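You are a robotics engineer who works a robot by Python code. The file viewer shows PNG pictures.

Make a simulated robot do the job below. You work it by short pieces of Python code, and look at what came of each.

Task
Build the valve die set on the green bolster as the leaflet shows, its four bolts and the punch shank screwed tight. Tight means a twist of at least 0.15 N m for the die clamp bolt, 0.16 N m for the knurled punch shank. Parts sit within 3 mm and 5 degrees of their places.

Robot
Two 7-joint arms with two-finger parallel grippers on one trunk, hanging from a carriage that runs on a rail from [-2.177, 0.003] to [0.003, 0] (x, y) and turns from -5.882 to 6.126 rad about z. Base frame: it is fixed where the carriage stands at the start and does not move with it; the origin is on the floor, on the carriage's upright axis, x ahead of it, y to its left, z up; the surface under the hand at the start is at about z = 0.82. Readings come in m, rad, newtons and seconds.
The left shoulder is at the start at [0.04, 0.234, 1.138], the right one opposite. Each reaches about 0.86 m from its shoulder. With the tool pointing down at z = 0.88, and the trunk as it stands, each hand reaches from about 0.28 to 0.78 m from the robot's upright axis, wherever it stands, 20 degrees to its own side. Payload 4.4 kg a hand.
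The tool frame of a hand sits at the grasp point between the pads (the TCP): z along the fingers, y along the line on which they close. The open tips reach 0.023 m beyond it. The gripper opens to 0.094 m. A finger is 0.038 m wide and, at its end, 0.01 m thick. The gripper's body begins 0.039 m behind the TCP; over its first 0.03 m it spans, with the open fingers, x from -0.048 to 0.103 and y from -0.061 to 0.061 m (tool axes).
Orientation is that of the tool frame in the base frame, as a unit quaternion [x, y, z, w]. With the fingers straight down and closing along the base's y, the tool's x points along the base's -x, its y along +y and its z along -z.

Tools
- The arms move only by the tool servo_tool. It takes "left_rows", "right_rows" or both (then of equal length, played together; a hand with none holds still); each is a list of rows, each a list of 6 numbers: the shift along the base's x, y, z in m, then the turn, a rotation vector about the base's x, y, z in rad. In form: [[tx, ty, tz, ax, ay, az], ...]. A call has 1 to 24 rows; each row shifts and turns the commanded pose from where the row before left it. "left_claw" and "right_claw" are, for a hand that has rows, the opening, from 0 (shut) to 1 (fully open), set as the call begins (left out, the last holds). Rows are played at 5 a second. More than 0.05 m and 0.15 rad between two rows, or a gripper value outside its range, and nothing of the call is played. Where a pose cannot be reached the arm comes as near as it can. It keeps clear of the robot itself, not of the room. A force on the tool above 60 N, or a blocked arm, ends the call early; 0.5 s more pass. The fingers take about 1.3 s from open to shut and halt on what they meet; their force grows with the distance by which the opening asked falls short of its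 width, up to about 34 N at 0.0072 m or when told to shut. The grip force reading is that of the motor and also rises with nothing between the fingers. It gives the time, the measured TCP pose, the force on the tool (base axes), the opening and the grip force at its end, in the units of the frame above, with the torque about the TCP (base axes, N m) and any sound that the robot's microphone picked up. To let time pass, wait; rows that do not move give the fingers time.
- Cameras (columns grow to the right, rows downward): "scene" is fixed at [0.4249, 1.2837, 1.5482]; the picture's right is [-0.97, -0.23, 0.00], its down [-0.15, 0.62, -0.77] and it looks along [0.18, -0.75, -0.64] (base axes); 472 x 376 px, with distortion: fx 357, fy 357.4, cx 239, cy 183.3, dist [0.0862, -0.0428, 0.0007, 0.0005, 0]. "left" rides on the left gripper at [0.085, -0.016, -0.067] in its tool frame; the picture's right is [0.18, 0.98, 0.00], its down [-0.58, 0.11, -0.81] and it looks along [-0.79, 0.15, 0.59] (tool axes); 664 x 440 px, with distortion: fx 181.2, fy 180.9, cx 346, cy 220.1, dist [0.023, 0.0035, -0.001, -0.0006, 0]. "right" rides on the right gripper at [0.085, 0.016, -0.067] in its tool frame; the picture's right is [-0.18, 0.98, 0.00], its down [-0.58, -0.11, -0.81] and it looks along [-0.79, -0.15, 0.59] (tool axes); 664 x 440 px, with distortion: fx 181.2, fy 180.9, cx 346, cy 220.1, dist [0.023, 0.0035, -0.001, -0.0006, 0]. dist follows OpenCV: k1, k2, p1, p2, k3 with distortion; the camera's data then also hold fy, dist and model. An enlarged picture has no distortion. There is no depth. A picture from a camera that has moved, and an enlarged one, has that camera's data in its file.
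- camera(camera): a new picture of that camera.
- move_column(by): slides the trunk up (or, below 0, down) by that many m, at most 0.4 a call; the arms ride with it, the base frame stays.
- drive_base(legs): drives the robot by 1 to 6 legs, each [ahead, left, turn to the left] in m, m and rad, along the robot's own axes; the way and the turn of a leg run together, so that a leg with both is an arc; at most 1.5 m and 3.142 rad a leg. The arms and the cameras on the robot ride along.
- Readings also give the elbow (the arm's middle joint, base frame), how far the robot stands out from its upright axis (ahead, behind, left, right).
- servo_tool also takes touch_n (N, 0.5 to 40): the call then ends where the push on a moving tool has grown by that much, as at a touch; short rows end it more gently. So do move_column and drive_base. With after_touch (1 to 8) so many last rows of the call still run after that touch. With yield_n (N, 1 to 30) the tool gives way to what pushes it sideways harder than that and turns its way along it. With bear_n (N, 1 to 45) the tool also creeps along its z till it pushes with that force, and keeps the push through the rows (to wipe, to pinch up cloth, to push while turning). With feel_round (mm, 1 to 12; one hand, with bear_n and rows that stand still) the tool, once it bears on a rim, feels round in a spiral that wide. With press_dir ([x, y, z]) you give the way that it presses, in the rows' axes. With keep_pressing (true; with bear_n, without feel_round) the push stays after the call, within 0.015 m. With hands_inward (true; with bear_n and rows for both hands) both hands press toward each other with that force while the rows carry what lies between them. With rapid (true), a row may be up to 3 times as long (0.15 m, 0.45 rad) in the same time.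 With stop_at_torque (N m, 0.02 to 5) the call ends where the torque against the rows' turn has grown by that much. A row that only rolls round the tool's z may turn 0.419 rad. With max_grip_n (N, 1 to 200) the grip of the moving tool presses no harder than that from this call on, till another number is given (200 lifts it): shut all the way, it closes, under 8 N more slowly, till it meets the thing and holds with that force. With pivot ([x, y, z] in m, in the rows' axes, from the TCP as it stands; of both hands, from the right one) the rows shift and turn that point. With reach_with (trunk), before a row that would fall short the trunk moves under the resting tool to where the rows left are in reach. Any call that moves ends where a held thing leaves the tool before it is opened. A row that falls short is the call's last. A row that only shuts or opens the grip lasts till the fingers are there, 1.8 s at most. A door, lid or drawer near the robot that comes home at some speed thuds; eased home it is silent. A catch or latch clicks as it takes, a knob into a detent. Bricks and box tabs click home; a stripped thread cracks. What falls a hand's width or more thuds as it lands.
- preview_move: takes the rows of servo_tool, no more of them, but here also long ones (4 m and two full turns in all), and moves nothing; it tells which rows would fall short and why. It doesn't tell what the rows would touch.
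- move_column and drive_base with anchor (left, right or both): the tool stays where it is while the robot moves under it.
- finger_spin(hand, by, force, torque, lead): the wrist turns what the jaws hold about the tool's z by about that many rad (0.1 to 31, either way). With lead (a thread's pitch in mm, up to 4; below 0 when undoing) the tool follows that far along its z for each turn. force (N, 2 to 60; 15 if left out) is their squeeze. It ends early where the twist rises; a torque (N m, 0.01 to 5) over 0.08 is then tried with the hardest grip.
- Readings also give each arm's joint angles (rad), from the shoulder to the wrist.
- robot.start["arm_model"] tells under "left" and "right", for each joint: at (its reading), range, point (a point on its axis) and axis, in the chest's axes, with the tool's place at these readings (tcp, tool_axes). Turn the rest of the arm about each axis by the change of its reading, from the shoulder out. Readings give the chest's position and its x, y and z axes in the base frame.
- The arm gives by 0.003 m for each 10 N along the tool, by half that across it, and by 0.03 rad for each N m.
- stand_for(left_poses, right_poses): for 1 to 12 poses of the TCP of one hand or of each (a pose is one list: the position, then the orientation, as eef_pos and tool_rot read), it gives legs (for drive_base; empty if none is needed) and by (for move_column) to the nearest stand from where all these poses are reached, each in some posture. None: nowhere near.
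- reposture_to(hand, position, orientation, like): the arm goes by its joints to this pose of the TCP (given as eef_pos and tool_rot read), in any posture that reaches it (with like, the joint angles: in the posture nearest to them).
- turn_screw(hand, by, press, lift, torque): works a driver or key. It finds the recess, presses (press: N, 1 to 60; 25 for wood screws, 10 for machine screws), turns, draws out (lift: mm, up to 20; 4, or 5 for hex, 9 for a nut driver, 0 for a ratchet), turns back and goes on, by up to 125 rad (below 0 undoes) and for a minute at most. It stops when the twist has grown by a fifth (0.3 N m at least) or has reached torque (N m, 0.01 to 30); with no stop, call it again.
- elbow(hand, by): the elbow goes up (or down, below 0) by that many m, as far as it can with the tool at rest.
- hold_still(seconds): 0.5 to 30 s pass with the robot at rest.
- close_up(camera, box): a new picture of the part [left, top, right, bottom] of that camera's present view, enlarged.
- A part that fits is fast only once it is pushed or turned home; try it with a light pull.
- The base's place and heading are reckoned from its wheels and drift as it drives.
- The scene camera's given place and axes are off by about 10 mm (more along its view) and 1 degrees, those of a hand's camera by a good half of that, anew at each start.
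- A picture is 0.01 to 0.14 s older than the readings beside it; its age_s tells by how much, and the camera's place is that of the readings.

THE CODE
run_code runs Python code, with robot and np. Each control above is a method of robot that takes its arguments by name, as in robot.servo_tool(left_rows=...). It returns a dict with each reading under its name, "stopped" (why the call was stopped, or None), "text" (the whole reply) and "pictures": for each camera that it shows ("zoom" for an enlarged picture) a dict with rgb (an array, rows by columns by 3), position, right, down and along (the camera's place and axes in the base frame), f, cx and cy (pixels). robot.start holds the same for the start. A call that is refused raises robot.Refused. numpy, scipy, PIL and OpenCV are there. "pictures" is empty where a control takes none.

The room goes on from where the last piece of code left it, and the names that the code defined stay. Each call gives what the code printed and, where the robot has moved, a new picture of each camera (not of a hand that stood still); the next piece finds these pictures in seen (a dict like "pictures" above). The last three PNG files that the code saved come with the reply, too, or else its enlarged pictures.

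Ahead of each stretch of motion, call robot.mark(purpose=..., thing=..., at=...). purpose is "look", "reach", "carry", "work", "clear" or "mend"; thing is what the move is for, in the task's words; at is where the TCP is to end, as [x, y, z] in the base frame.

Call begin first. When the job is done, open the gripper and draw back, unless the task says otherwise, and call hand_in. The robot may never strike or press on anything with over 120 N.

Request:
begin()

```text
The code runs in /workdir/runs/start0.
clock: 0.0
left_eef_pos: [0.3413, 0.3603, 1.1481]
left_tool_rot: [0.0, 1.0, 0.0, -0.001]
left_contact_force: [0.2, -0.9, -0.2]
left_wrist_torque: [-0.01, -0.01, -0.01]
left_grip_width: 0.0939
left_grasp_force: 0.1
left_joint angles: [1.628, 1.312, -1.049, 2.224, 1.96, -2.011, 1.004]
left_elbow: [0.1582, 0.5886, 1.1614]
right_eef_pos: [0.4754, -0.0113, 1.0969]
right_tool_rot: [-0.001, 1.0, -0.001, -0.001]
right_contact_force: [0.1, 0.2, 0.3]
right_wrist_torque: [0.02, 0.01, 0.03]
right_grip_width: 0.0939
right_grasp_force: 0.0
right_joint angles: [1.487, 0.25, -1.117, 1.724, 1.553, -2.011, 1.452]
right_elbow: [0.4091, -0.3037, 1.1197]
trunk travel left (down, up): [-0.275, 0.495]
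robot x, y, heading: [-0.0012, 0.0008, 0.0]
stands out: [0.524, 0.094, 0.665, 0.37]
chest position: [-0.0007, -0.0009, 1.1374]
chest axes: [[1.0, 0.0, 0.0], [0.0, 1.0, 0.0], [0.0, 0.0, 1.0]]
at 0 s; pictures: scene, right, left
```

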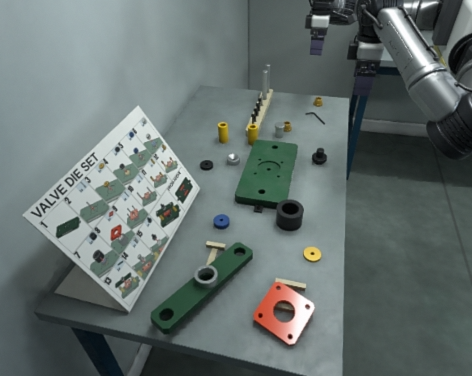

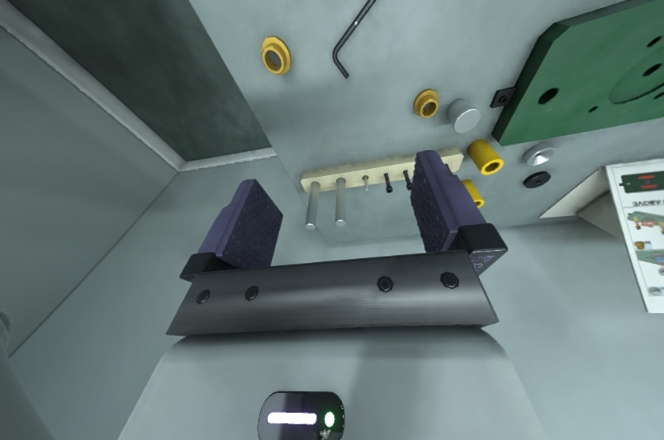

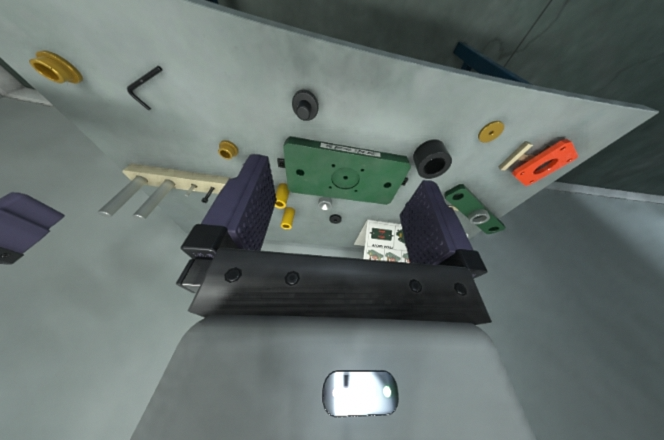

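```python
import os, json
from PIL import Image
print(robot.start.keys())
for k,v in robot.start['pictures'].items():
    print(k,{a:(b if a!='rgb' else b.shape) for a,b in v.items()})
print(robot.start['arm_model'])
def cu(cam,box,name=None):
    r=robot.close_up(camera=cam,box=box)
    p=r['pictures']['zoom']
    if name: Image.fromarray(p['rgb']).save(name)
    return p
p=cu('scene',[15,100,210,320],'a.png')
print({a:(b if a!='rgb' else b.shape) for a,b in p.items()})
```

```text
dict_keys(['stopped', 'text', 'clock', 'left_eef_pos', 'left_tool_rot', 'left_contact_force', 'left_wrist_torque', 'left_grip_width', 'left_grasp_force', 'left_joint angles', 'left_elbow', 'right_eef_pos', 'right_tool_rot', 'right_contact_force', 'right_wrist_torque', 'right_grip_width', 'right_grasp_force', 'right_joint angles', 'right_elbow', 'trunk travel left (down, up)', 'robot x, y, heading', 'stands out', 'chest position', 'chest axes', 'pictures', 'arm_model'])
scene {'position': array([0.4249, 1.2837, 1.5482]), 'right': array([-0.9729, -0.2313,  0.    ]), 'down': array([-0.1476,  0.6208, -0.77  ]), 'along': array([ 0.1781, -0.7491, -0.6381]), 'f': 357.0, 'cx': 239.0, 'cy': 183.3, 'fy': 357.4, 'dist': array([ 0.0862, -0.0428,  0.0007,  0.0005,  0.    ]), 'model': 'radial', 'age_s': 0.065, 'rgb': (376, 472, 3)}
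right {'position': array([0.3914, 0.005 , 1.1636]), 'right': array([0.1843, 0.9829, 0.0011]), 'down': array([ 0.5812, -0.1098,  0.8063]), 'along': array([ 0.7926, -0.148 , -0.5914]), 'f': 181.2, 'cx': 346.0, 'cy': 220.1, 'fy': 180.9, 'dist': array([ 0.023 ,  0.0035, -0.001 , -0.0006,  0.    ]), 'model': 'radial', 'age_s': 0.045, 'rgb': (440, 664, 3)}
left {'position': array([0.2558, 0.3444, 1.215 ]), 'right': array([-1.839e-01,  9.830e-01, -2.000e-04]), 'down': array([0.5815, 0.109 , 0.8062]), 'along': array([ 0.7925,  0.1482, -0.5916]), 'f': 181.2, 'cx': 346.0, 'cy': 220.1, 'fy': 180.9, 'dist': array([ 0.023 ,  0.0035, -0.001 , -0.0006,  0.    ]), 'model': 'radial', 'age_s': 0.044, 'rgb': (440, 664, 3)}
{'left': {'at': [1.62874, 1.31319, -1.04842, 2.22425, 1.96088, -2.0101, 1.00322], 'range': [[-1.15192, 2.96706], [-0.40143, 2.56563], [-2.56563, 2.56563], [0.03491, 2.51327], [-2.86234, 2.86234], [-2.00713, 2.00713], [-3.00197, 3.00197]], 'point': [[0.04, 0.1614, 0.0], [0.04, 0.2343, 0.0], [0.0686, 0.343, 0.0017], [0.1605, 0.5896, 0.0226], [0.2329, 0.5299, 0.0777], [0.3406, 0.361, 0.1718], [0.3406, 0.361, 0.1168]], 'axis': [[0.0, -1.0, 0.0], [-0.058, 0.0, 0.9983], [-0.2543, -0.967, -0.0148], [0.5319, -0.1271, -0.8372], [-0.4867, 0.7631, -0.4251], [-0.8431, -0.5377, 0.0001], [0.0001, -0.0001, 1.0]], 'slides': [False, False, False, False, False, False, False], 'tcp': [0.3406, 0.361, 0.0098], 'tool_axes': [[-1.0, -0.0001, 0.0001], [-0.0001, 1.0, 0.0001], [-0.0001, 0.0001, -1.0]]}, 'right': {'at': [1.48789, 0.25028, -1.11771, 1.72491, 1.55404, -2.00992, 1.45246], 'range': [[-1.15192, 2.96706], [-0.40143, 2.56563], [-2.56563, 2.56563], [0.03491, 2.51327], [-2.86234, 2.86234], [-2.00713, 2.00713], [-3.00197, 3.00197]], 'point': [[0.04, -0.1614, 0.0], [0.04, -0.2344, 0.0], [0.1485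, -0.2622, -0.009], [0.4097, -0.2999, -0.017], [0.4519, -0.2097, 0.0268], [0.4755, -0.0108, 0.1209], [0.4755, -0.0108, 0.0659]], 'axis': [[0.0, -1.0, 0.0], [-0.0829, 0.0, -0.9966], [0.9655, -0.2477, -0.0803], [-0.0336, -0.4241, 0.905], [0.1069, 0.8988, 0.4252], [0.993, -0.1182, 0.0], [0.0, 0.0, -1.0]], 'slides': [False, False, False, False, False, False, False], 'tcp': [0.4755, -0.0108, -0.0411], 'tool_axes': [[-1.0, 0.0, 0.0], [0.0, 1.0, 0.0], [0.0, 0.0, -1.0]]}}
{'position': array([0.4249, 1.2837, 1.5482]), 'right': array([-0.9729, -0.2313,  0.    ]), 'down': array([-0.1476,  0.6208, -0.77  ]), 'along': array([ 0.1781, -0.7491, -0.6381]), 'f': 617.3, 'cx': 412.6, 'cy': 143.1, 'age_s': 0.065, 'rgb': (376, 472, 3)}
at 0 s; pictures: a.png
```

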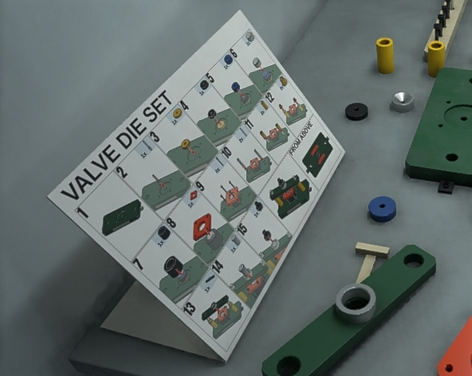

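```python
import cv2
def proj(p,P):
    P=np.asarray(P,float); d=P-p['position']
    x=d@p['right']; y=d@p['down']; z=d@p['along']
    x=x/z;y=y/z
    if 'dist' in p and p['dist'] is not None:
        k1,k2,p1,p2,k3=p['dist']; r2=x*x+y*y; R=1+k1*r2+k2*r2*r2+k3*r2**3
        x,y=x*R+2*p1*x*y+p2*(r2+2*x*x), y*R+p1*(r2+2*y*y)+2*p2*x*y
    return np.stack([p['cx']+p['f']*x,p['cy']+p.get('fy',p['f'])*y],-1)
def ray(p,u,v):
    if 'dist' in p and p['dist'] is not None:
        K=np.array([[p['f'],0,p['cx']],[0,p.get('fy',p['f']),p['cy']],[0,0,1]])
        x,y=cv2.undistortPointsIter(np.array([[[u,v]]],float),K,np.array(p['dist']),None,None,(3,100,1e-9))[0,0]
    else:
        x=(u-p['cx'])/p['f']; y=(v-p['cy'])/p['f']
    d=p['along']+x*p['right']+y*p['down']
    return d/np.linalg.norm(d)
def onz(p,u,v,z):
    d=ray(p,u,v); return p['position']+d*(z-p['position'][2])/d[2]
def tri(obs):
    A=np.zeros((3,3));b=np.zeros(3)
    for p,u,v in obs:
        d=ray(p,u,v);M=np.eye(3)-np.outer(d,d);A+=M;b+=M@p['position']
    P=np.linalg.solve(A,b)
    return P,[np.linalg.norm(np.cross(P-p['position'],ray(p,u,v))) for p,u,v in obs]
def mosaic(cam,box,step=(70,56),size=(78,62)):
    tiles=[]
    for y in range(box[1],box[3],step[1]):
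        for x in range(box[0],box[2],step[0]):
            W,H=(472,376) if cam=='scene' else (664,440)
            x0=min(x,W-size[0]);y0=min(y,H-size[1])
            tiles.append(cu(cam,[x0,y0,x0+size[0],y0+size[1]]))
    return tiles
def render(tiles,Pgrid):
    out=np.zeros(Pgrid.shape[:2]+(3,),np.float32);w=np.zeros(Pgrid.shape[:2],np.float32)
    for t in tiles:
        uv=proj(t,Pgrid).astype(np.float32)
        H,W=t['rgb'].shape[:2]
        m=np.clip(np.minimum(np.minimum(uv[...,0],W-1-uv[...,0]),np.minimum(uv[...,1],H-1-uv[...,1])),0,30)
        m=m*(((Pgrid-t['position'])@t['along'])>0)
        im=cv2.remap(t['rgb'],uv[...,0],uv[...,1],cv2.INTER_CUBIC)
        out+=im*m[...,None];w+=m
    return (out/np.maximum(w,1e-6)[...,None]).clip(0,255).astype(np.uint8)
S0=robot.start['pictures']['scene'];L0=robot.start['pictures']['left'];R0=robot.start['pictures']['right']
tl=mosaic('scene',[15,100,205,315])
print(len(tl), tl[0]['f'], tl[0]['rgb'].shape)
# leaflet corners in zoom picture
cs=[(47,195),(240,10),(345,152),(228,361)]
rs=[ray(p,*c) for c in cs]
# solve parallelogram: a*r0 + c*r2 = b*r1 + d*r3
A=np.stack([rs[0],-rs[1],rs[2]],1); s=np.linalg.solve(A,rs[3])
C=[p['position']+rs[0]*s[0],p['position']+rs[1]*s[1],p['position']+rs[2]*s[2],p['position']+rs[3]]
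k=(0.82-p['position'][2])/(C[3][2]-p['position'][2]); C=[p['position']+(c-p['position'])*k for c in C]
print(np.round(C,3), np.linalg.norm(C[1]-C[0]),np.linalg.norm(C[3]-C[0]))
W=2000;H=int(W*np.linalg.norm(C[3]-C[0])/np.linalg.norm(C[1]-C[0]))
uu,vv=np.meshgrid(np.linspace(0,1,W),np.linspace(0,1,H))
G=C[0]+uu[...,None]*(C[1]-C[0])+vv[...,None]*(C[3]-C[0])
LF=render(tl,G);Image.fromarray(LF).save('leaf.png')
```

```text
12 2197.9 (376, 472, 3)
[[0.914 0.915 1.085]
 [0.896 0.483 1.086]
 [0.741 0.483 0.821]
 [0.759 0.915 0.82 ]] 0.4319838903497177 0.3071567741737759
at 0 s; pictures: leaf.png
```

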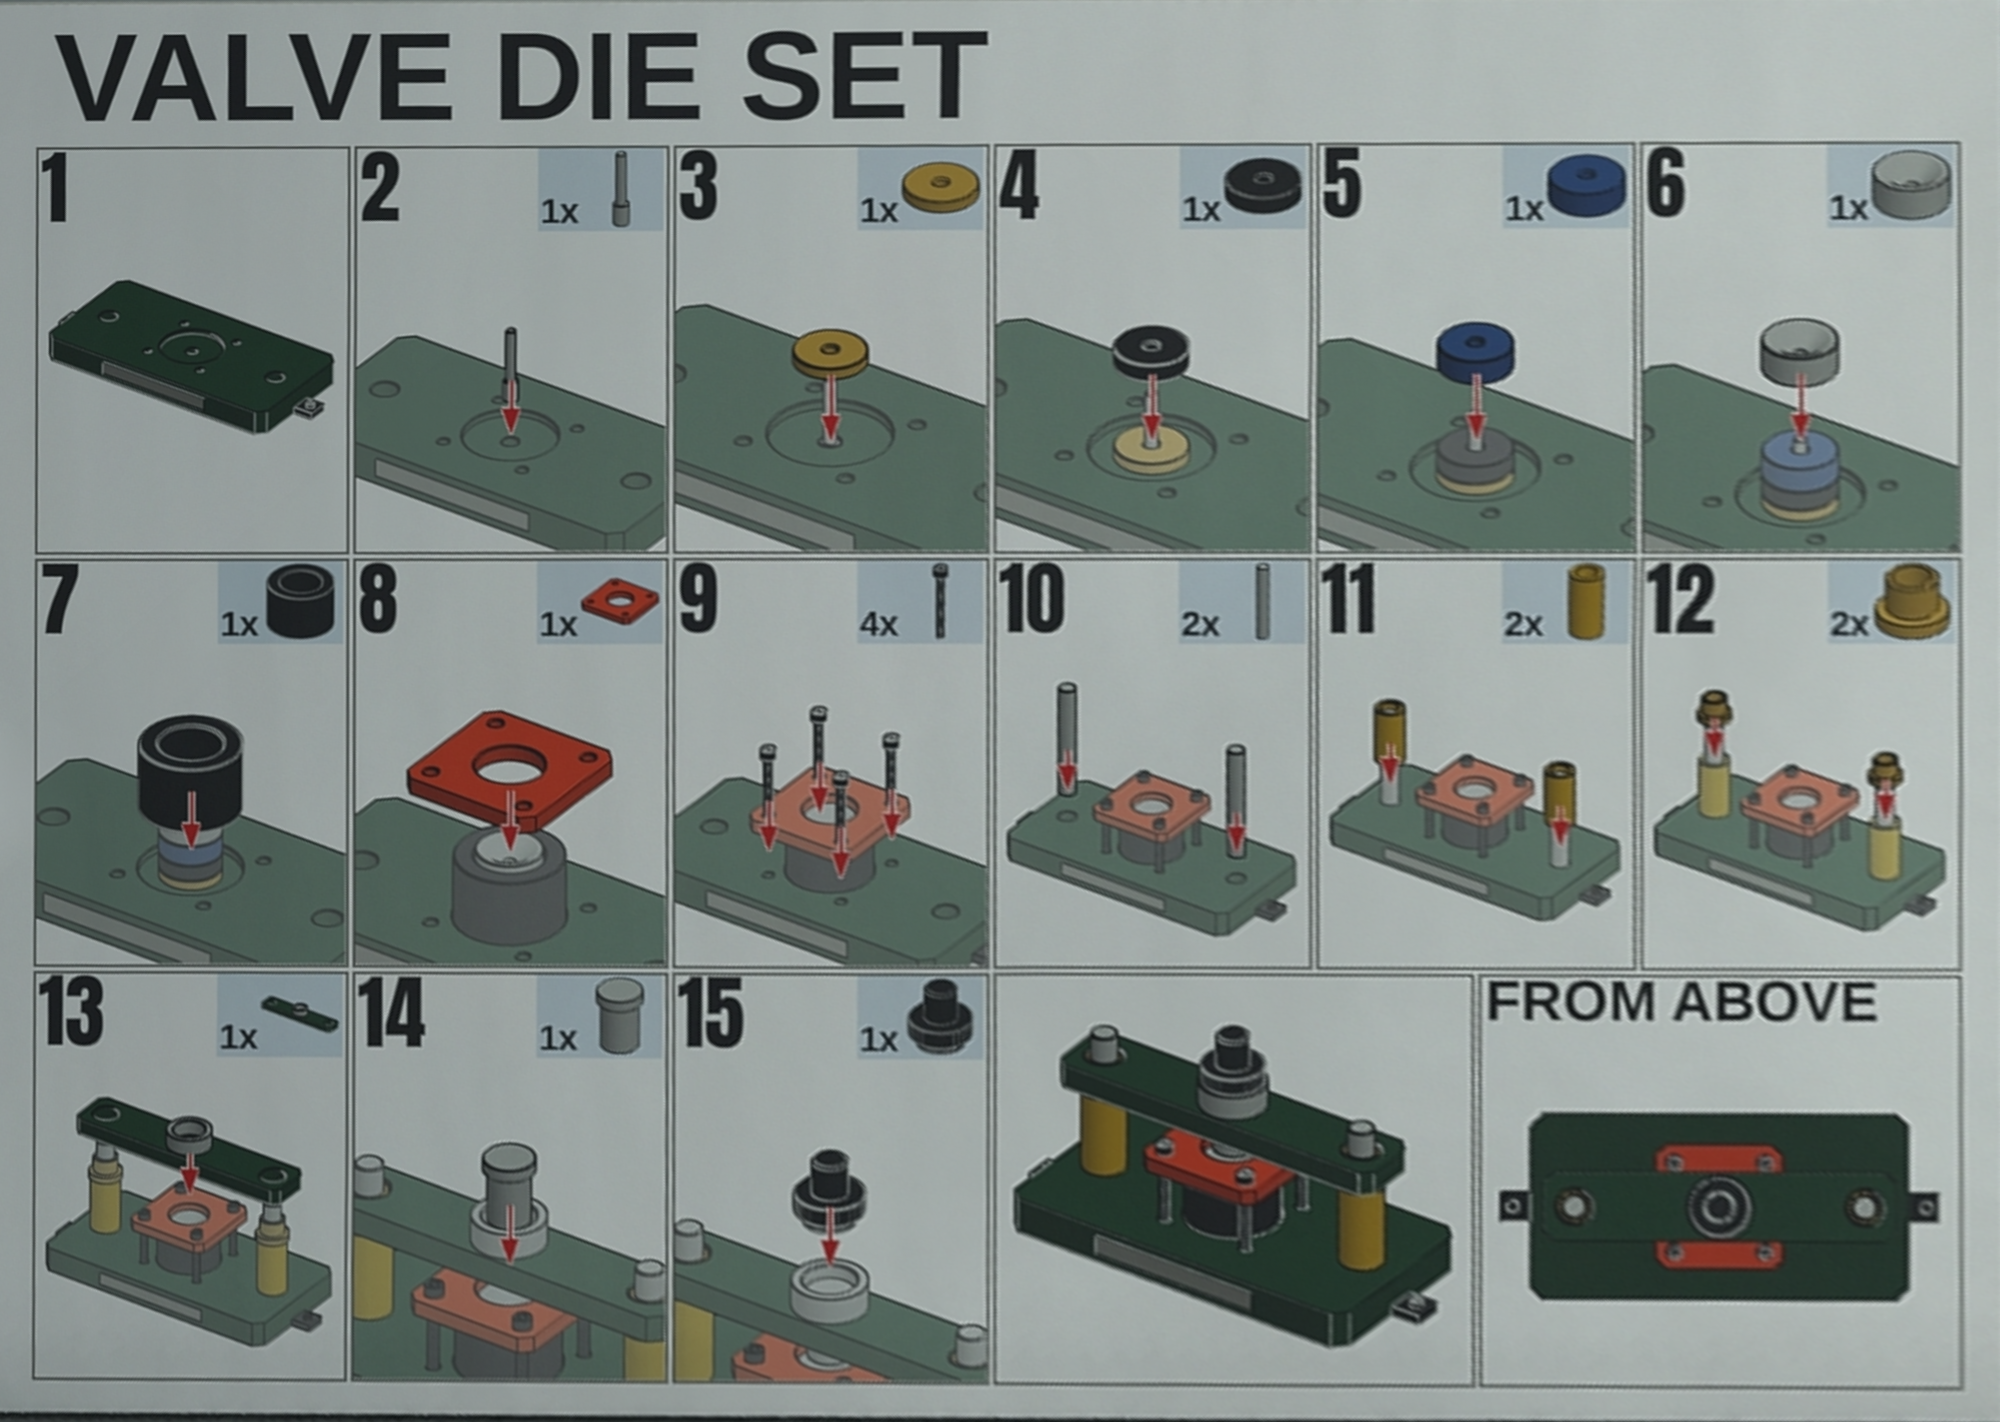

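```python
def virt(tiles,base,box,scale):
    # undistorted virtual camera with same axes
    f=base['f']*scale
    cx=(base['cx']-box[0])*scale; cy=(base['cy']-box[1])*scale
    W=int((box[2]-box[0])*scale);H=int((box[3]-box[1])*scale)
    uu,vv=np.meshgrid(np.arange(W),np.arange(H))
    G=base['position']+base['along']+((uu-cx)/f)[...,None]*base['right']+((vv-cy)/f)[...,None]*base['down']
    v={k:base[k] for k in ('position','right','down','along')};v.update(f=f,cx=cx,cy=cy,rgb=render(tiles,G))
    return v
ts=mosaic('scene',[140,55,340,350])
VS=virt(ts,S0,[140,55,345,355],6)
Image.fromarray(VS['rgb']).save('vs.png')
tL=mosaic('left',[10,30,600,240],step=(100,64),size=(110,73))
VL=virt(tL,L0,[20,40,600,250],4)
Image.fromarray(VL['rgb']).save('vl.png')
tR=mosaic('right',[240,0,660,250],step=(100,64),size=(110,73))
VR=virt(tR,R0,[240,0,660,250],5)
Image.fromarray(VR['rgb']).save('vr.png')
```

```text
at 0 s; pictures: vs.png
```

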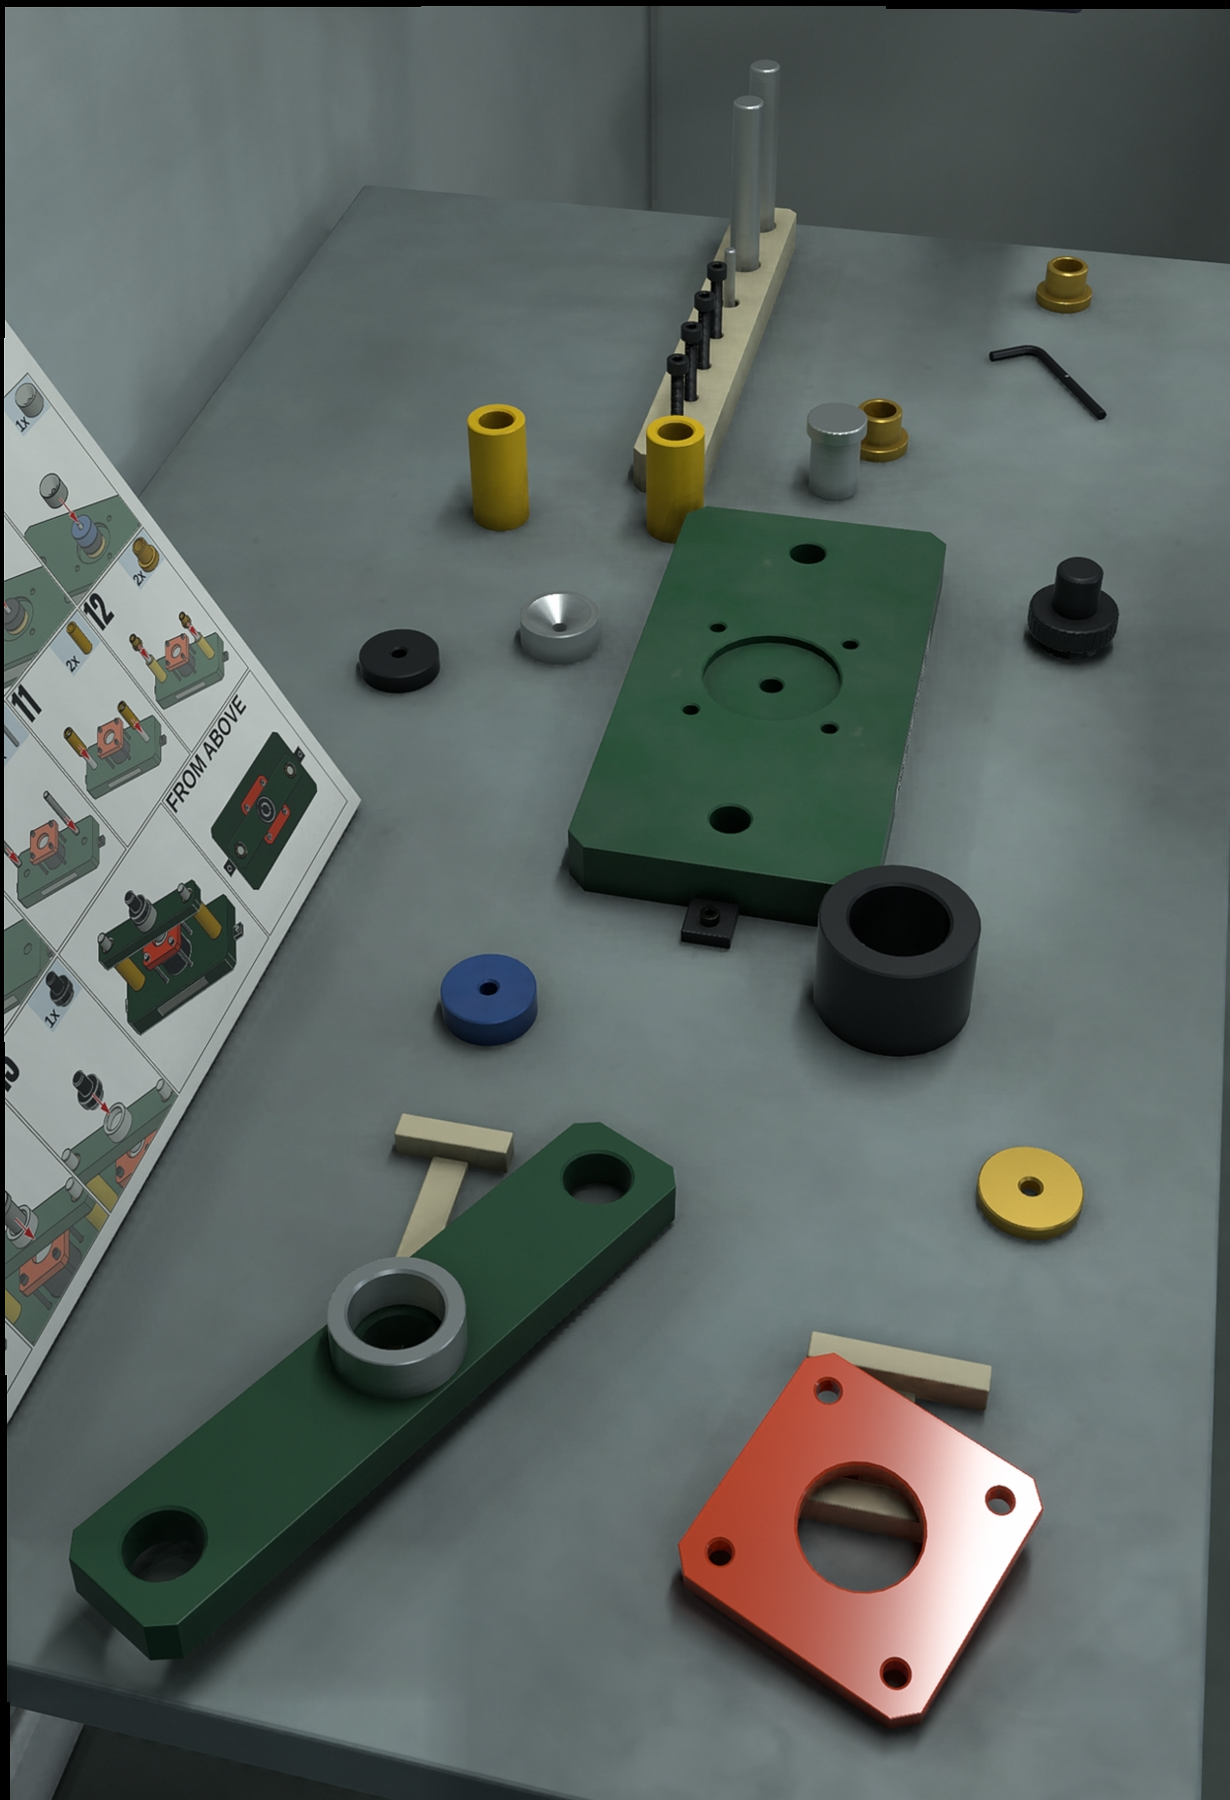

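View /workdir/runs/start0/vl.png

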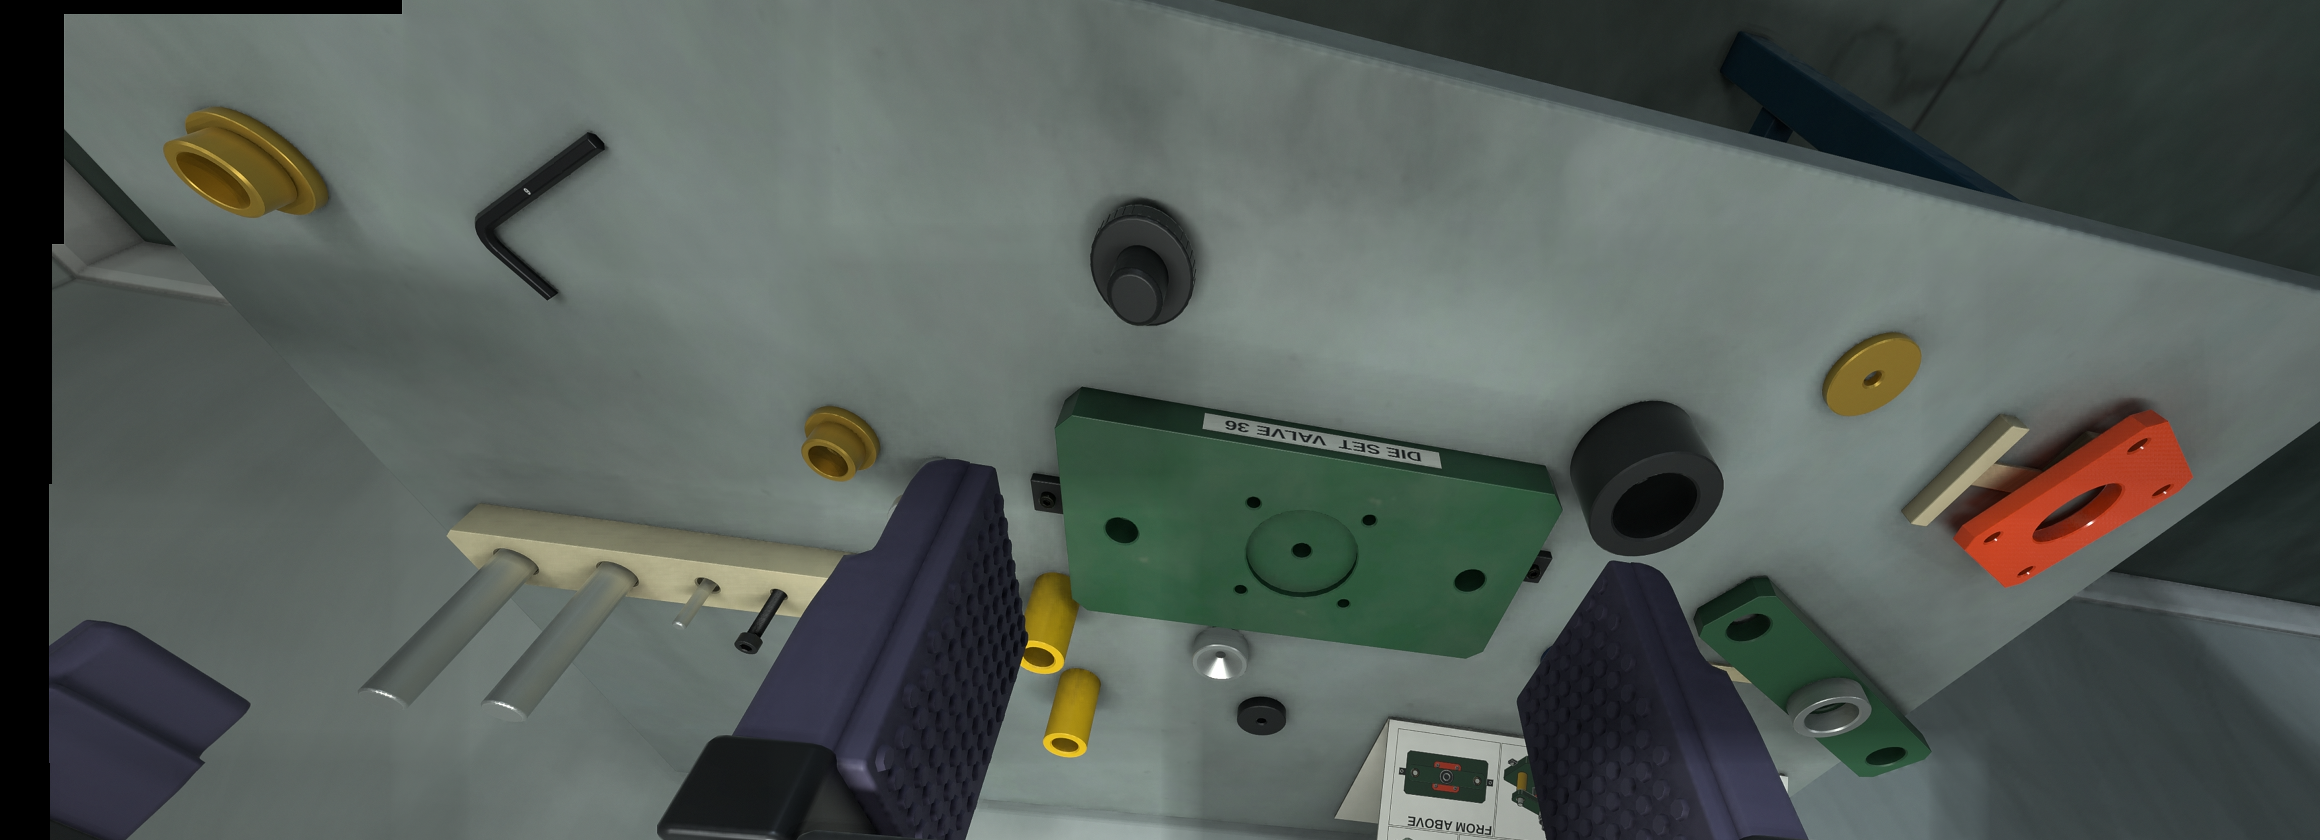

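View /workdir/runs/start0/vr.png

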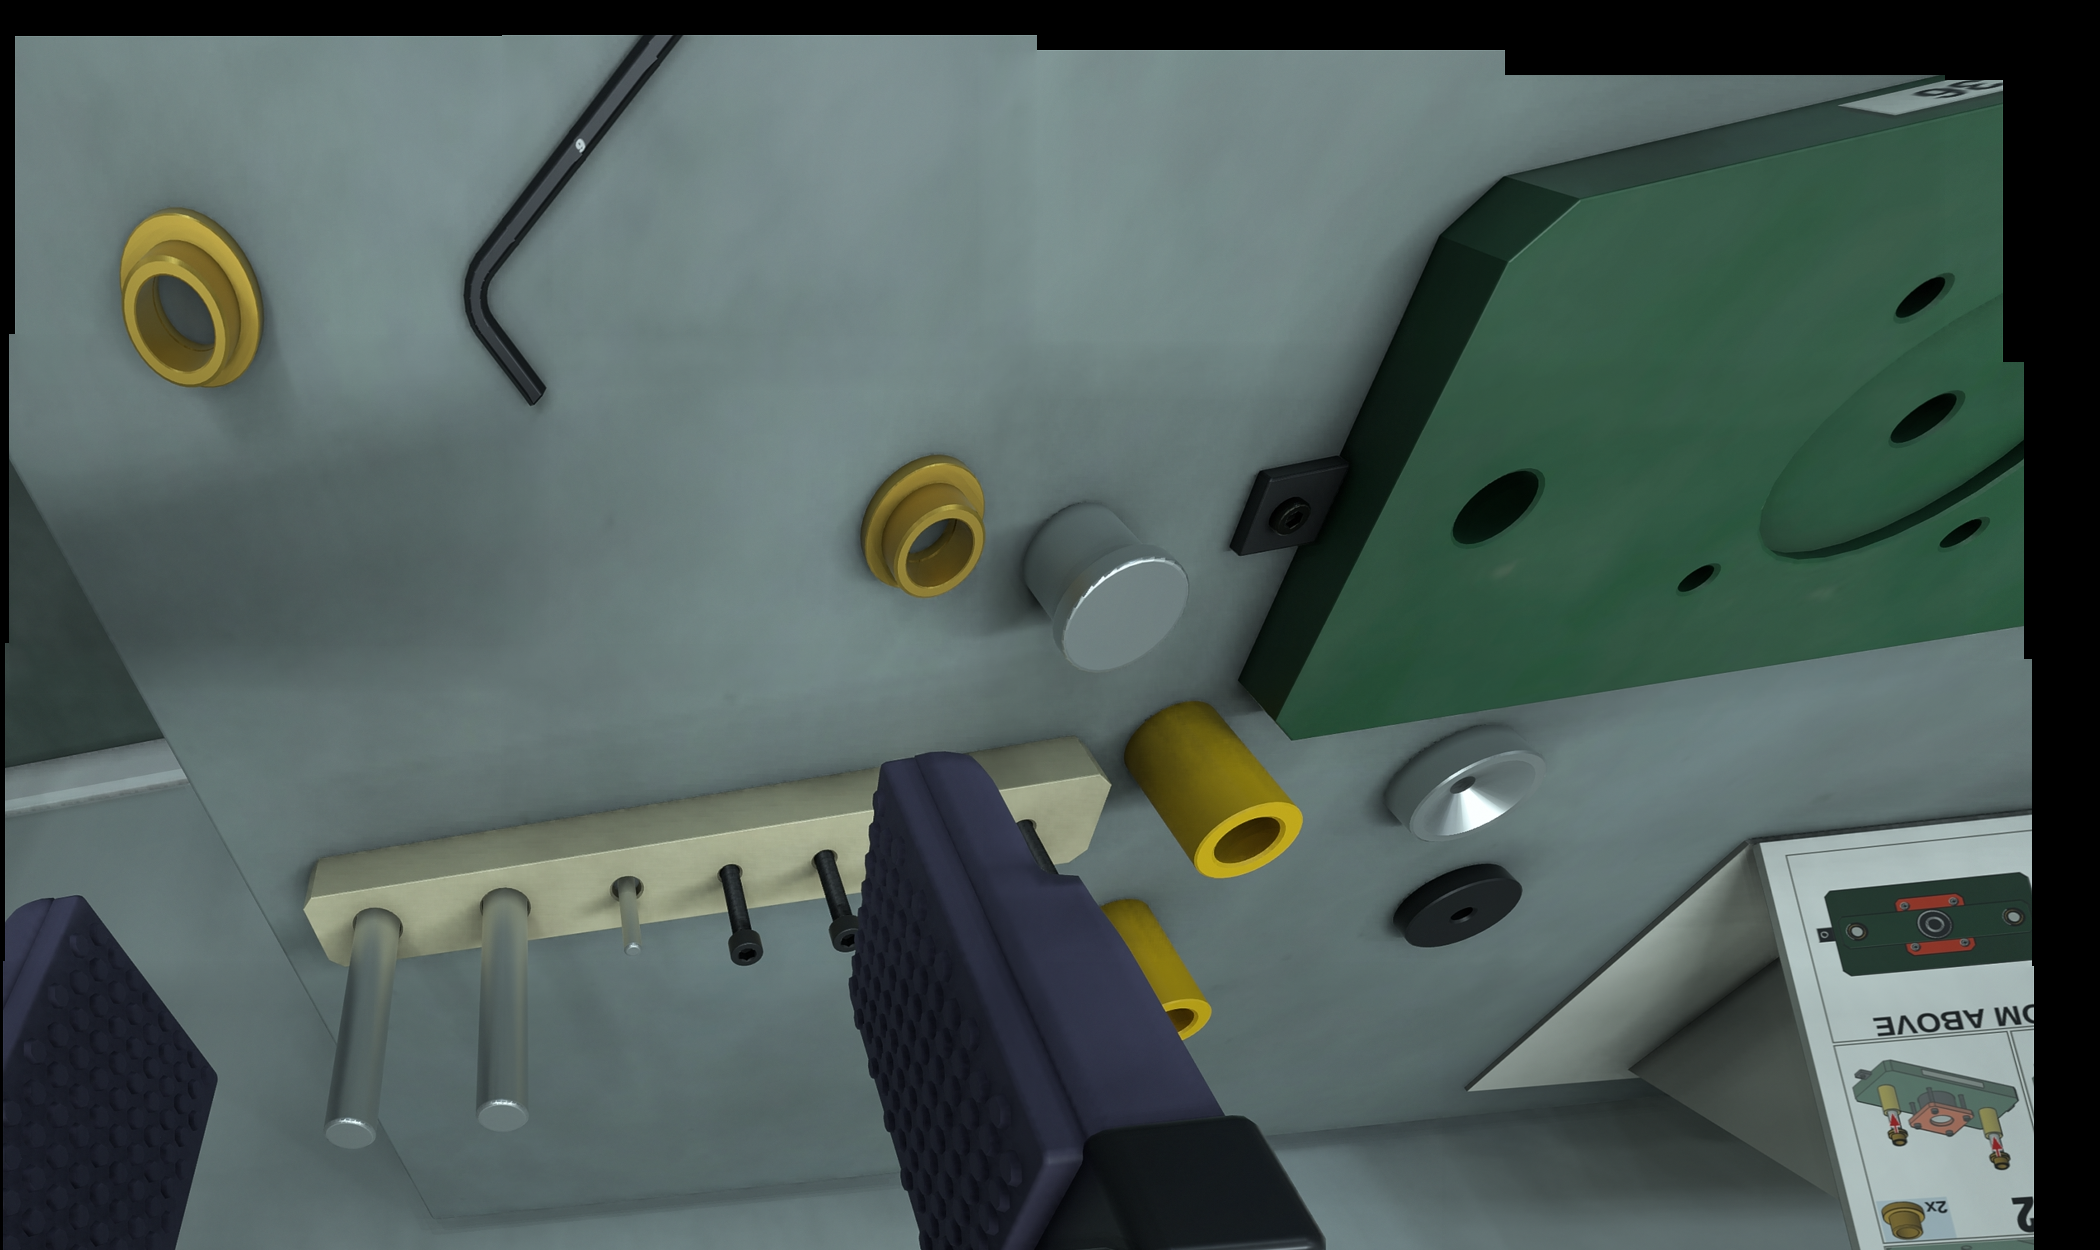

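```python
from scipy.spatial.transform import Rotation as Rot
from scipy.optimize import least_squares
np.set_printoptions(precision=4,suppress=True,linewidth=160)
VS['cam']='scene';VL['cam']='left';VR['cam']='right'
OBS=[]
def add(name,v,u,w,s=1.0): OBS.append((name,v,u,w,s))
D={'C':[(771,686),(1301.5,550),(1927,418)],
'PR':[(808,554),(1121.5,530),(1498,507)],
'PL':[(730.5,819.5),(1469.5,580.5),None],
'HNR':[(850,645),(1253.5,502),(1924,296)],
'HFR':[(718.5,627.5),(1240.5,589.5),(1699,577.5)],
'HNL':[(829.5,729),(1369,520),None],
'HFL':[(691,709.5),(1343.5,603.5),(1964,532.5)],
'black':[(399.5,652.5),(1261.5,720.5),(1463.5,914)],
'conehole':[(560,627.5),(1220.5,655),(1463,784)],
'sl1':[(675.5,431),(1042,656.5),(1248.5,839.5)],
'sl2':[(496.5,419),(1065,744.5),None],
'bu1':[(880,409.5),(828,460.5),(940,551)],
'bu2':[(1067.5,266),(213,179),(174.5,321)],
'punch':[(837,418),None,(1124,614)],
'pilA':[(765,66),(383,697),(350,1134)],
'pilB':[(748.5,102),(504.5,712),(502.5,1116)],
'pin':[(731.5,249.5),(680,626),(632.5,949.5)],
'b1':[(717,266),(747,646.5),(746,954)],
'b2':[(704.5,296),None,(847,940)],
'shank':[(1079,571),(1134,297),None],
'ring':[(899.5,919),(1656,504),None],
'gold':[(1030.5,1186),(1872.5,378.5),None],
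'r1':[(828,1390),(1993,537.5),None],'r2':[(1000.5,1500),(2140,445),None],'r3':[(895.5,1673),(2164,490.5),None],'r4':[(720,1552),(2026,571.5),None],
'barR':[(598,1177),(1748,627.5),None],'barL':[(164,1544),(1886,756),None],'boss':[(396.5,1311),(1831,714),None],
'key6':[(1067,375),(527,191),(580,146)],
'bc1':[(946,546),(1056,427),(1581,199)],'bc2':[(930,532.5),None,(1508,262)],
}
for n,l in D.items():
    for v,o in zip((VS,VL,VR),l):
        if o: add(n,v,*o)
CAL={c:np.zeros(6) for c in ('scene','left','right')}
def corr(v,cal=None):
    c=(cal or CAL)[v['cam']]
    M=np.stack([v['right'],v['down'],v['along']],1)
    U,_,Vt=np.linalg.svd(M);M=U@Vt
    M2=M@Rot.from_rotvec(c[3:]).as_matrix()
    w=dict(v);w['position']=v['position']+M@c[:3];w['right'],w['down'],w['along']=M2.T
    return w
def BA(extra=None,verbose=True):
    global CAL,PT
    names=sorted({o[0] for o in OBS if sum(1 for q in OBS if q[0]==o[0])>1})
    P0=[tri([(corr(o[1]),o[2],o[3]) for o in OBS if o[0]==n])[0] for n in names]
    cams=['scene','left','right']
    sig={'scene':[.007,.007,.012,.012,.012,.012],'left':[.004]*3+[.007]*3,'right':[.004]*3+[.007]*3}
    views={id(o[1]):o[1] for o in OBS}
    def res(x):
        cal={c:x[6*i:6*i+6] for i,c in enumerate(cams)}
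        P=dict(zip(names,x[18:].reshape(-1,3)))
        cv={k:corr(v,cal) for k,v in views.items()}
        r=[]
        for n,v,u,w,s in OBS:
            if n in P: r+=list((proj(cv[id(v)],P[n])-[u,w])/s)
        for c in cams: r+=list(cal[c]/sig[c])
        if extra: r+=list(extra(P,cal))
        return np.array(r)
    x0=np.concatenate([CAL[c] for c in cams]+P0)
    s=least_squares(res,x0,x_scale=0.001,loss='soft_l1',f_scale=2)
    CAL={c:s.x[6*i:6*i+6] for i,c in enumerate(cams)};PT=dict(zip(names,s.x[18:].reshape(-1,3)))
    if verbose:
        print(CAL)
        for n in names: print(n,PT[n],[np.round(np.linalg.norm(proj(corr(o[1]),PT[n])-o[2:4]),1) for o in OBS if o[0]==n])
def ex(P,cal):
    z=np.array([P[k][2] for k in ('PR','PL','HNR','HFR','HNL','HFL','bc1','bc2')])
    r=list((z-z.mean())/0.0002)
    for a,b in (('sl1','sl2'),('bu1','bu2'),('pilA','pilB'),('b1','b2'),('barR','barL'),('r1','r3'),('r2','r4'),('r1','r2')): r.append((P[a][2]-P[b][2])/0.0003)
    r.append((P['key6'][2]-0.826)/0.003)
    return r
BA(ex)
```

```text
{'scene': array([-0.0022, -0.0033,  0.0036, -0.0178, -0.0192,  0.0085]), 'left': array([-0.0001, -0.0004, -0.004 ,  0.0066, -0.0048, -0.0006]), 'right': array([ 0.0019, -0.0003,  0.0027,  0.0047,  0.0047,  0.0041])}
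C [0.5635 0.3981 0.8425] [np.float64(0.3), np.float64(0.5), np.float64(0.2)]
HFL [0.5993 0.4341 0.8487] [np.float64(0.4), np.float64(0.5), np.float64(0.2)]
HFR [0.5994 0.3619 0.8487] [np.float64(0.3), np.float64(0.5), np.float64(0.0)]
HNL [0.527  0.434  0.8487] [np.float64(0.5), np.float64(0.5)]
HNR [0.5273 0.3616 0.8486] [np.float64(0.4), np.float64(0.2), np.float64(0.2)]
PL [0.5629 0.5131 0.8487] [np.float64(0.4), np.float64(0.4)]
PR [0.5634 0.2827 0.8486] [np.float64(0.5), np.float64(0.3), np.float64(0.0)]
b1 [0.6648 0.0469 0.8964] [np.float64(0.6), np.float64(0.8), np.float64(0.5)]
b2 [0.6647 0.0864 0.8964] [np.float64(0.6), np.float64(0.3)]
barL [0.6857 0.9322 0.8445] [np.float64(1.0), np.float64(24.7)]
barR [0.5745 0.7361 0.844 ] [np.float64(1.6), np.float64(4.0)]
bc1 [0.4889 0.2573 0.8488] [np.float64(1.7), np.float64(20.0), np.float64(0.4)]
bc2 [0.499  0.2474 0.8487] [np.float64(0.2), np.float64(0.1)]
black [0.7706 0.3988 0.8309] [np.float64(0.5), np.float64(0.2), np.float64(0.5)]
boss [0.6278 0.8353 0.8694] [np.float64(0.5), np.float64(1.0)]
bu1 [0.5459 0.1153 0.8458] [np.float64(0.7), np.float64(0.2), np.float64(0.4)]
bu2 [ 0.4467 -0.099   0.8458] [np.float64(1.2), np.float64(0.5), np.float64(0.3)]
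conehole [0.6907 0.355  0.829 ] [np.float64(0.5), np.float64(0.9), np.float64(0.1)]
gold [0.4002 0.6874 0.827 ] [np.float64(0.5), np.float64(0.6)]
key6 [0.4369 0.0139 0.8256] [np.float64(0.5), np.float64(0.8), np.float64(0.4)]
pilA [ 0.6647 -0.1133  0.9635] [np.float64(0.5), np.float64(2.1), np.float64(0.7)]
pilB [ 0.665  -0.0531  0.9635] [np.float64(0.3), np.float64(0.7), np.float64(0.4)]
pin [0.6644 0.002  0.8857] [np.float64(1.2), np.float64(1.5), np.float64(0.7)]
punch [0.5653 0.1682 0.8684] [np.float64(1.6), np.float64(0.7)]
r1 [0.4658 0.8168 0.8452] [np.float64(1.8), np.float64(14.3)]
r2 [0.3983 0.8473 0.8452] [np.float64(1.4), np.float64(4.0)]
r3 [0.4263 0.9181 0.844 ] [np.float64(1.4), np.float64(20.0)]
r4 [0.4926 0.8888 0.8444] [np.float64(1.3), np.float64(9.9)]
ring [0.4713 0.5866 0.8708] [np.float64(1.7), np.float64(2.2)]
shank [0.4135 0.2934 0.8666] [np.float64(0.4), np.float64(0.3)]
sl1 [0.6516 0.2316 0.8862] [np.float64(1.1), np.float64(2.3), np.float64(0.7)]
sl2 [0.7573 0.24   0.8862] [np.float64(0.4), np.float64(0.3)]
at 0 s; pictures: none, as the robot has not moved
```

```python
OBS=[o for o in OBS if not(o[0]=='bc1' and o[1] is VL)]
def ex(P,cal):
    z=np.array([P[k][2] for k in ('PR','PL','HNR','HFR','HNL','HFL','bc1','bc2')])
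    r=list((z-z.mean())/0.0002)
    for a,b in (('sl1','sl2'),('bu1','bu2'),('pilA','pilB'),('b1','b2')): r.append((P[a][2]-P[b][2])/0.0003)
    r.append((P['key6'][2]-0.826)/0.003)
    return r
BA(ex)
a=cu('left',[485,125,595,198]);b=cu('left',[425,170,535,243])
Image.fromarray(np.hstack([a['rgb'],b['rgb']])).resize((1992,660),Image.BICUBIC).save('a.png')
```

```text
{'scene': array([-0.0029, -0.0025,  0.0021, -0.0173, -0.0191,  0.0088]), 'left': array([-0.0005, -0.0007, -0.0042,  0.0059, -0.0045, -0.0014]), 'right': array([ 0.002 , -0.0002,  0.0025,  0.0036,  0.0036,  0.0032])}
C [0.564  0.3979 0.842 ] [np.float64(0.3), np.float64(0.7), np.float64(0.2)]
HFL [0.5999 0.4339 0.8481] [np.float64(0.3), np.float64(0.6), np.float64(0.2)]
HFR [0.5999 0.3617 0.8482] [np.float64(0.2), np.float64(0.8), np.float64(0.1)]
HNL [0.5275 0.4338 0.8481] [np.float64(0.6), np.float64(0.5)]
HNR [0.5278 0.3615 0.8481] [np.float64(0.4), np.float64(0.3), np.float64(0.1)]
PL [0.5635 0.5131 0.8481] [np.float64(0.4), np.float64(0.4)]
PR [0.5639 0.2825 0.8482] [np.float64(0.3), np.float64(0.7), np.float64(0.2)]
b1 [0.6653 0.0466 0.8965] [np.float64(0.6), np.float64(0.6), np.float64(0.5)]
b2 [0.6652 0.0861 0.8964] [np.float64(0.6), np.float64(0.3)]
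barL [0.6807 0.9407 0.8602] [np.float64(0.1), np.float64(0.2)]
barR [0.5757 0.7352 0.8408] [np.float64(0.2), np.float64(0.3)]
bc1 [0.4893 0.2574 0.8481] [np.float64(1.2), np.float64(0.3)]
bc2 [0.4994 0.2473 0.8482] [np.float64(0.6), np.float64(0.2)]
black [0.7714 0.3986 0.8305] [np.float64(0.4), np.float64(0.1), np.float64(0.4)]
boss [0.6285 0.836  0.8689] [np.float64(0.6), np.float64(1.3)]
bu1 [0.5462 0.1149 0.8458] [np.float64(0.8), np.float64(0.4), np.float64(0.5)]
bu2 [ 0.447  -0.0995  0.8458] [np.float64(1.0), np.float64(0.5), np.float64(0.3)]
conehole [0.6913 0.3548 0.8286] [np.float64(0.5), np.float64(1.0), np.float64(0.2)]
gold [0.4004 0.6876 0.8261] [np.float64(0.4), np.float64(0.4)]
key6 [0.4371 0.0135 0.8257] [np.float64(0.4), np.float64(0.6), np.float64(0.4)]
pilA [ 0.6652 -0.1137  0.9637] [np.float64(0.4), np.float64(2.1), np.float64(0.8)]
pilB [ 0.6654 -0.0534  0.9638] [np.float64(0.2), np.float64(0.7), np.float64(0.4)]
pin [0.6649 0.0016 0.8858] [np.float64(1.2), np.float64(1.4), np.float64(0.7)]
punch [0.5657 0.168  0.8682] [np.float64(1.6), np.float64(0.7)]
r1 [0.466  0.8212 0.8515] [np.float64(0.1), np.float64(0.2)]
r2 [0.3988 0.8486 0.8463] [np.float64(0.0), np.float64(0.0)]
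r3 [0.4266 0.9144 0.8336] [np.float64(0.1), np.float64(0.2)]
r4 [0.4936 0.887  0.8385] [np.float64(0.4), np.float64(0.6)]
ring [0.4717 0.5867 0.8701] [np.float64(1.7), np.float64(2.3)]
shank [0.4138 0.2929 0.8661] [np.float64(0.2), np.float64(0.2)]
sl1 [0.6521 0.2314 0.886 ] [np.float64(1.1), np.float64(2.0), np.float64(0.7)]
sl2 [0.758  0.2397 0.8861] [np.float64(0.3), np.float64(0.3)]
at 0 s; pictures: a.png
```

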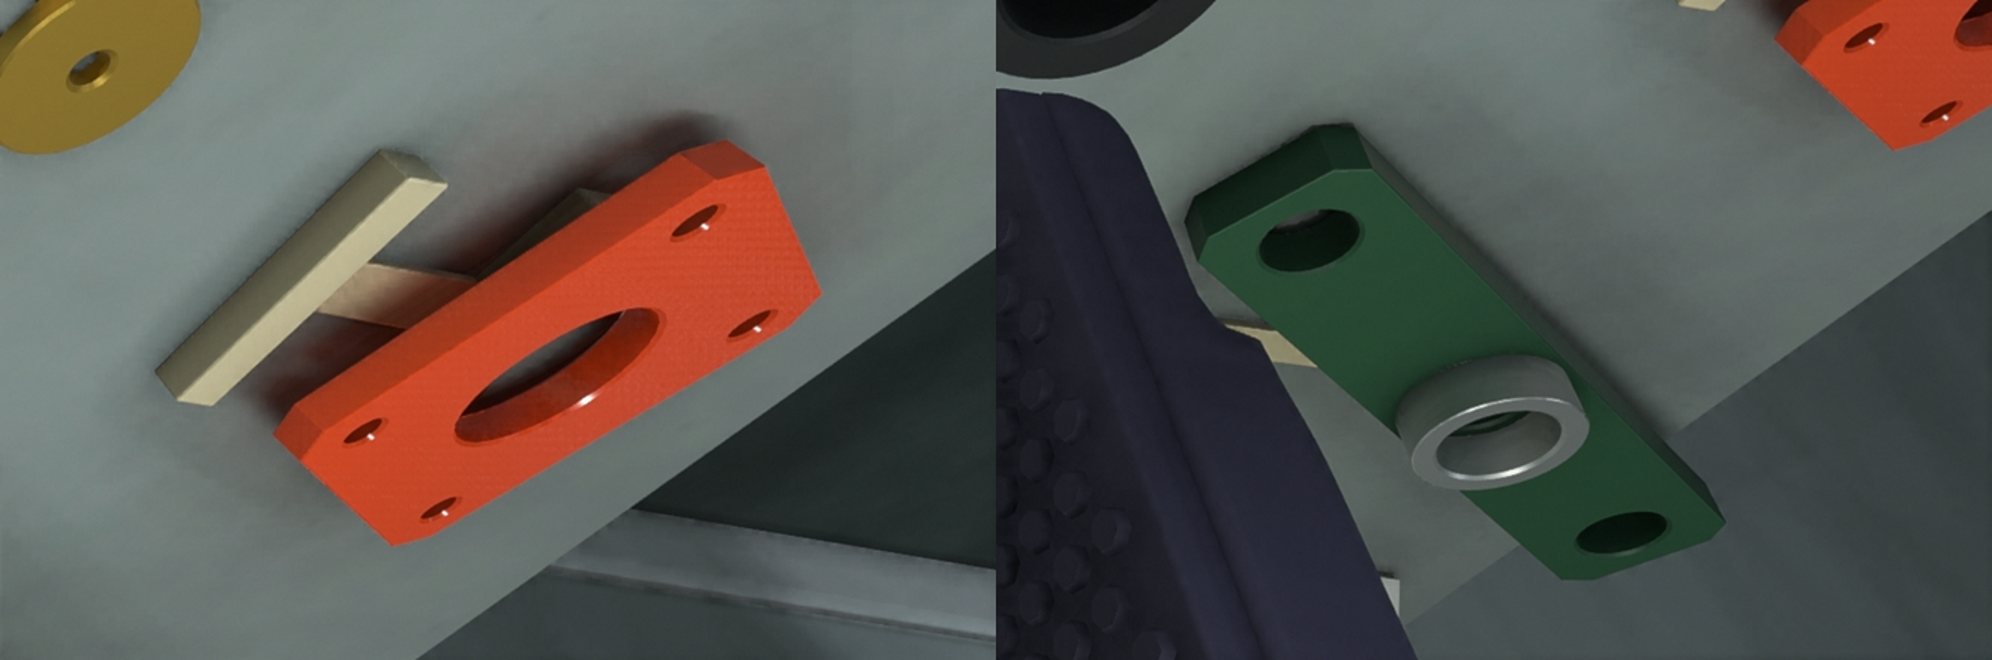

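```python
cS,cL,cR=corr(VS),corr(VL),corr(VR)
def ortho(v,c,ex_,ey_,hw,hh,res=0.0001):
    a,b=np.meshgrid(np.arange(-hw,hw,res),np.arange(-hh,hh,res))
    G=np.asarray(c)+a[...,None]*np.asarray(ex_)+b[...,None]*np.asarray(ey_)
    uv=proj(v,G).astype(np.float32)
    return cv2.remap(v['rgb'],uv[...,0],uv[...,1],cv2.INTER_CUBIC)
def grid(im,res,step=0.01):
    im=im.copy();H,W=im.shape[:2];n=int(round(step/res))
    for k in range(-40,41):
        x=W//2+k*n;y=H//2+k*n
        col=(255,0,255) if k==0 else (0,255,255)
        if 0<=x<W: im[::4,x]=col
        if 0<=y<H: im[y,::4]=col
    return im
rp=np.array([PT[k] for k in('r1','r2','r3','r4')]);rc=rp.mean(0)
e1=(rp[0]-rp[1]+rp[3]-rp[2]);e2=(rp[2]-rp[1]+rp[3]-rp[0]);print(np.linalg.norm(e1)/2,np.linalg.norm(e2)/2)
e1/=np.linalg.norm(e1);e2/=np.linalg.norm(e2);rn=np.cross(e1,e2);print(rc,e1,e2,rn,e1@e2)
im1=grid(ortho(cS,rc,e1,-e2,.06,.06,.0002),.0002)
ims=[]
for k in ('ring','gold','black','sl2','bu2','punch','shank','pilB','pin','b1','boss','C'):
    ims.append(grid(ortho(cS,PT[k],[1,0,0],[0,-1,0],.04,.04,.0002),.0002))
Image.fromarray(np.vstack([np.hstack(ims[:4]),np.hstack(ims[4:8]),np.hstack(ims[8:])])).save('a.png')
Image.fromarray(im1).resize((1200,1200)).save('b.png')
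```

```text
0.07265596722777687 0.07257676794769394
[0.4463 0.8678 0.8425] [ 0.9236 -0.377   0.0692] [ 0.3821  0.9069 -0.1774] [0.0041 0.1903 0.9817] -0.0012636568351529582
at 0 s; pictures: a.png, b.png
```

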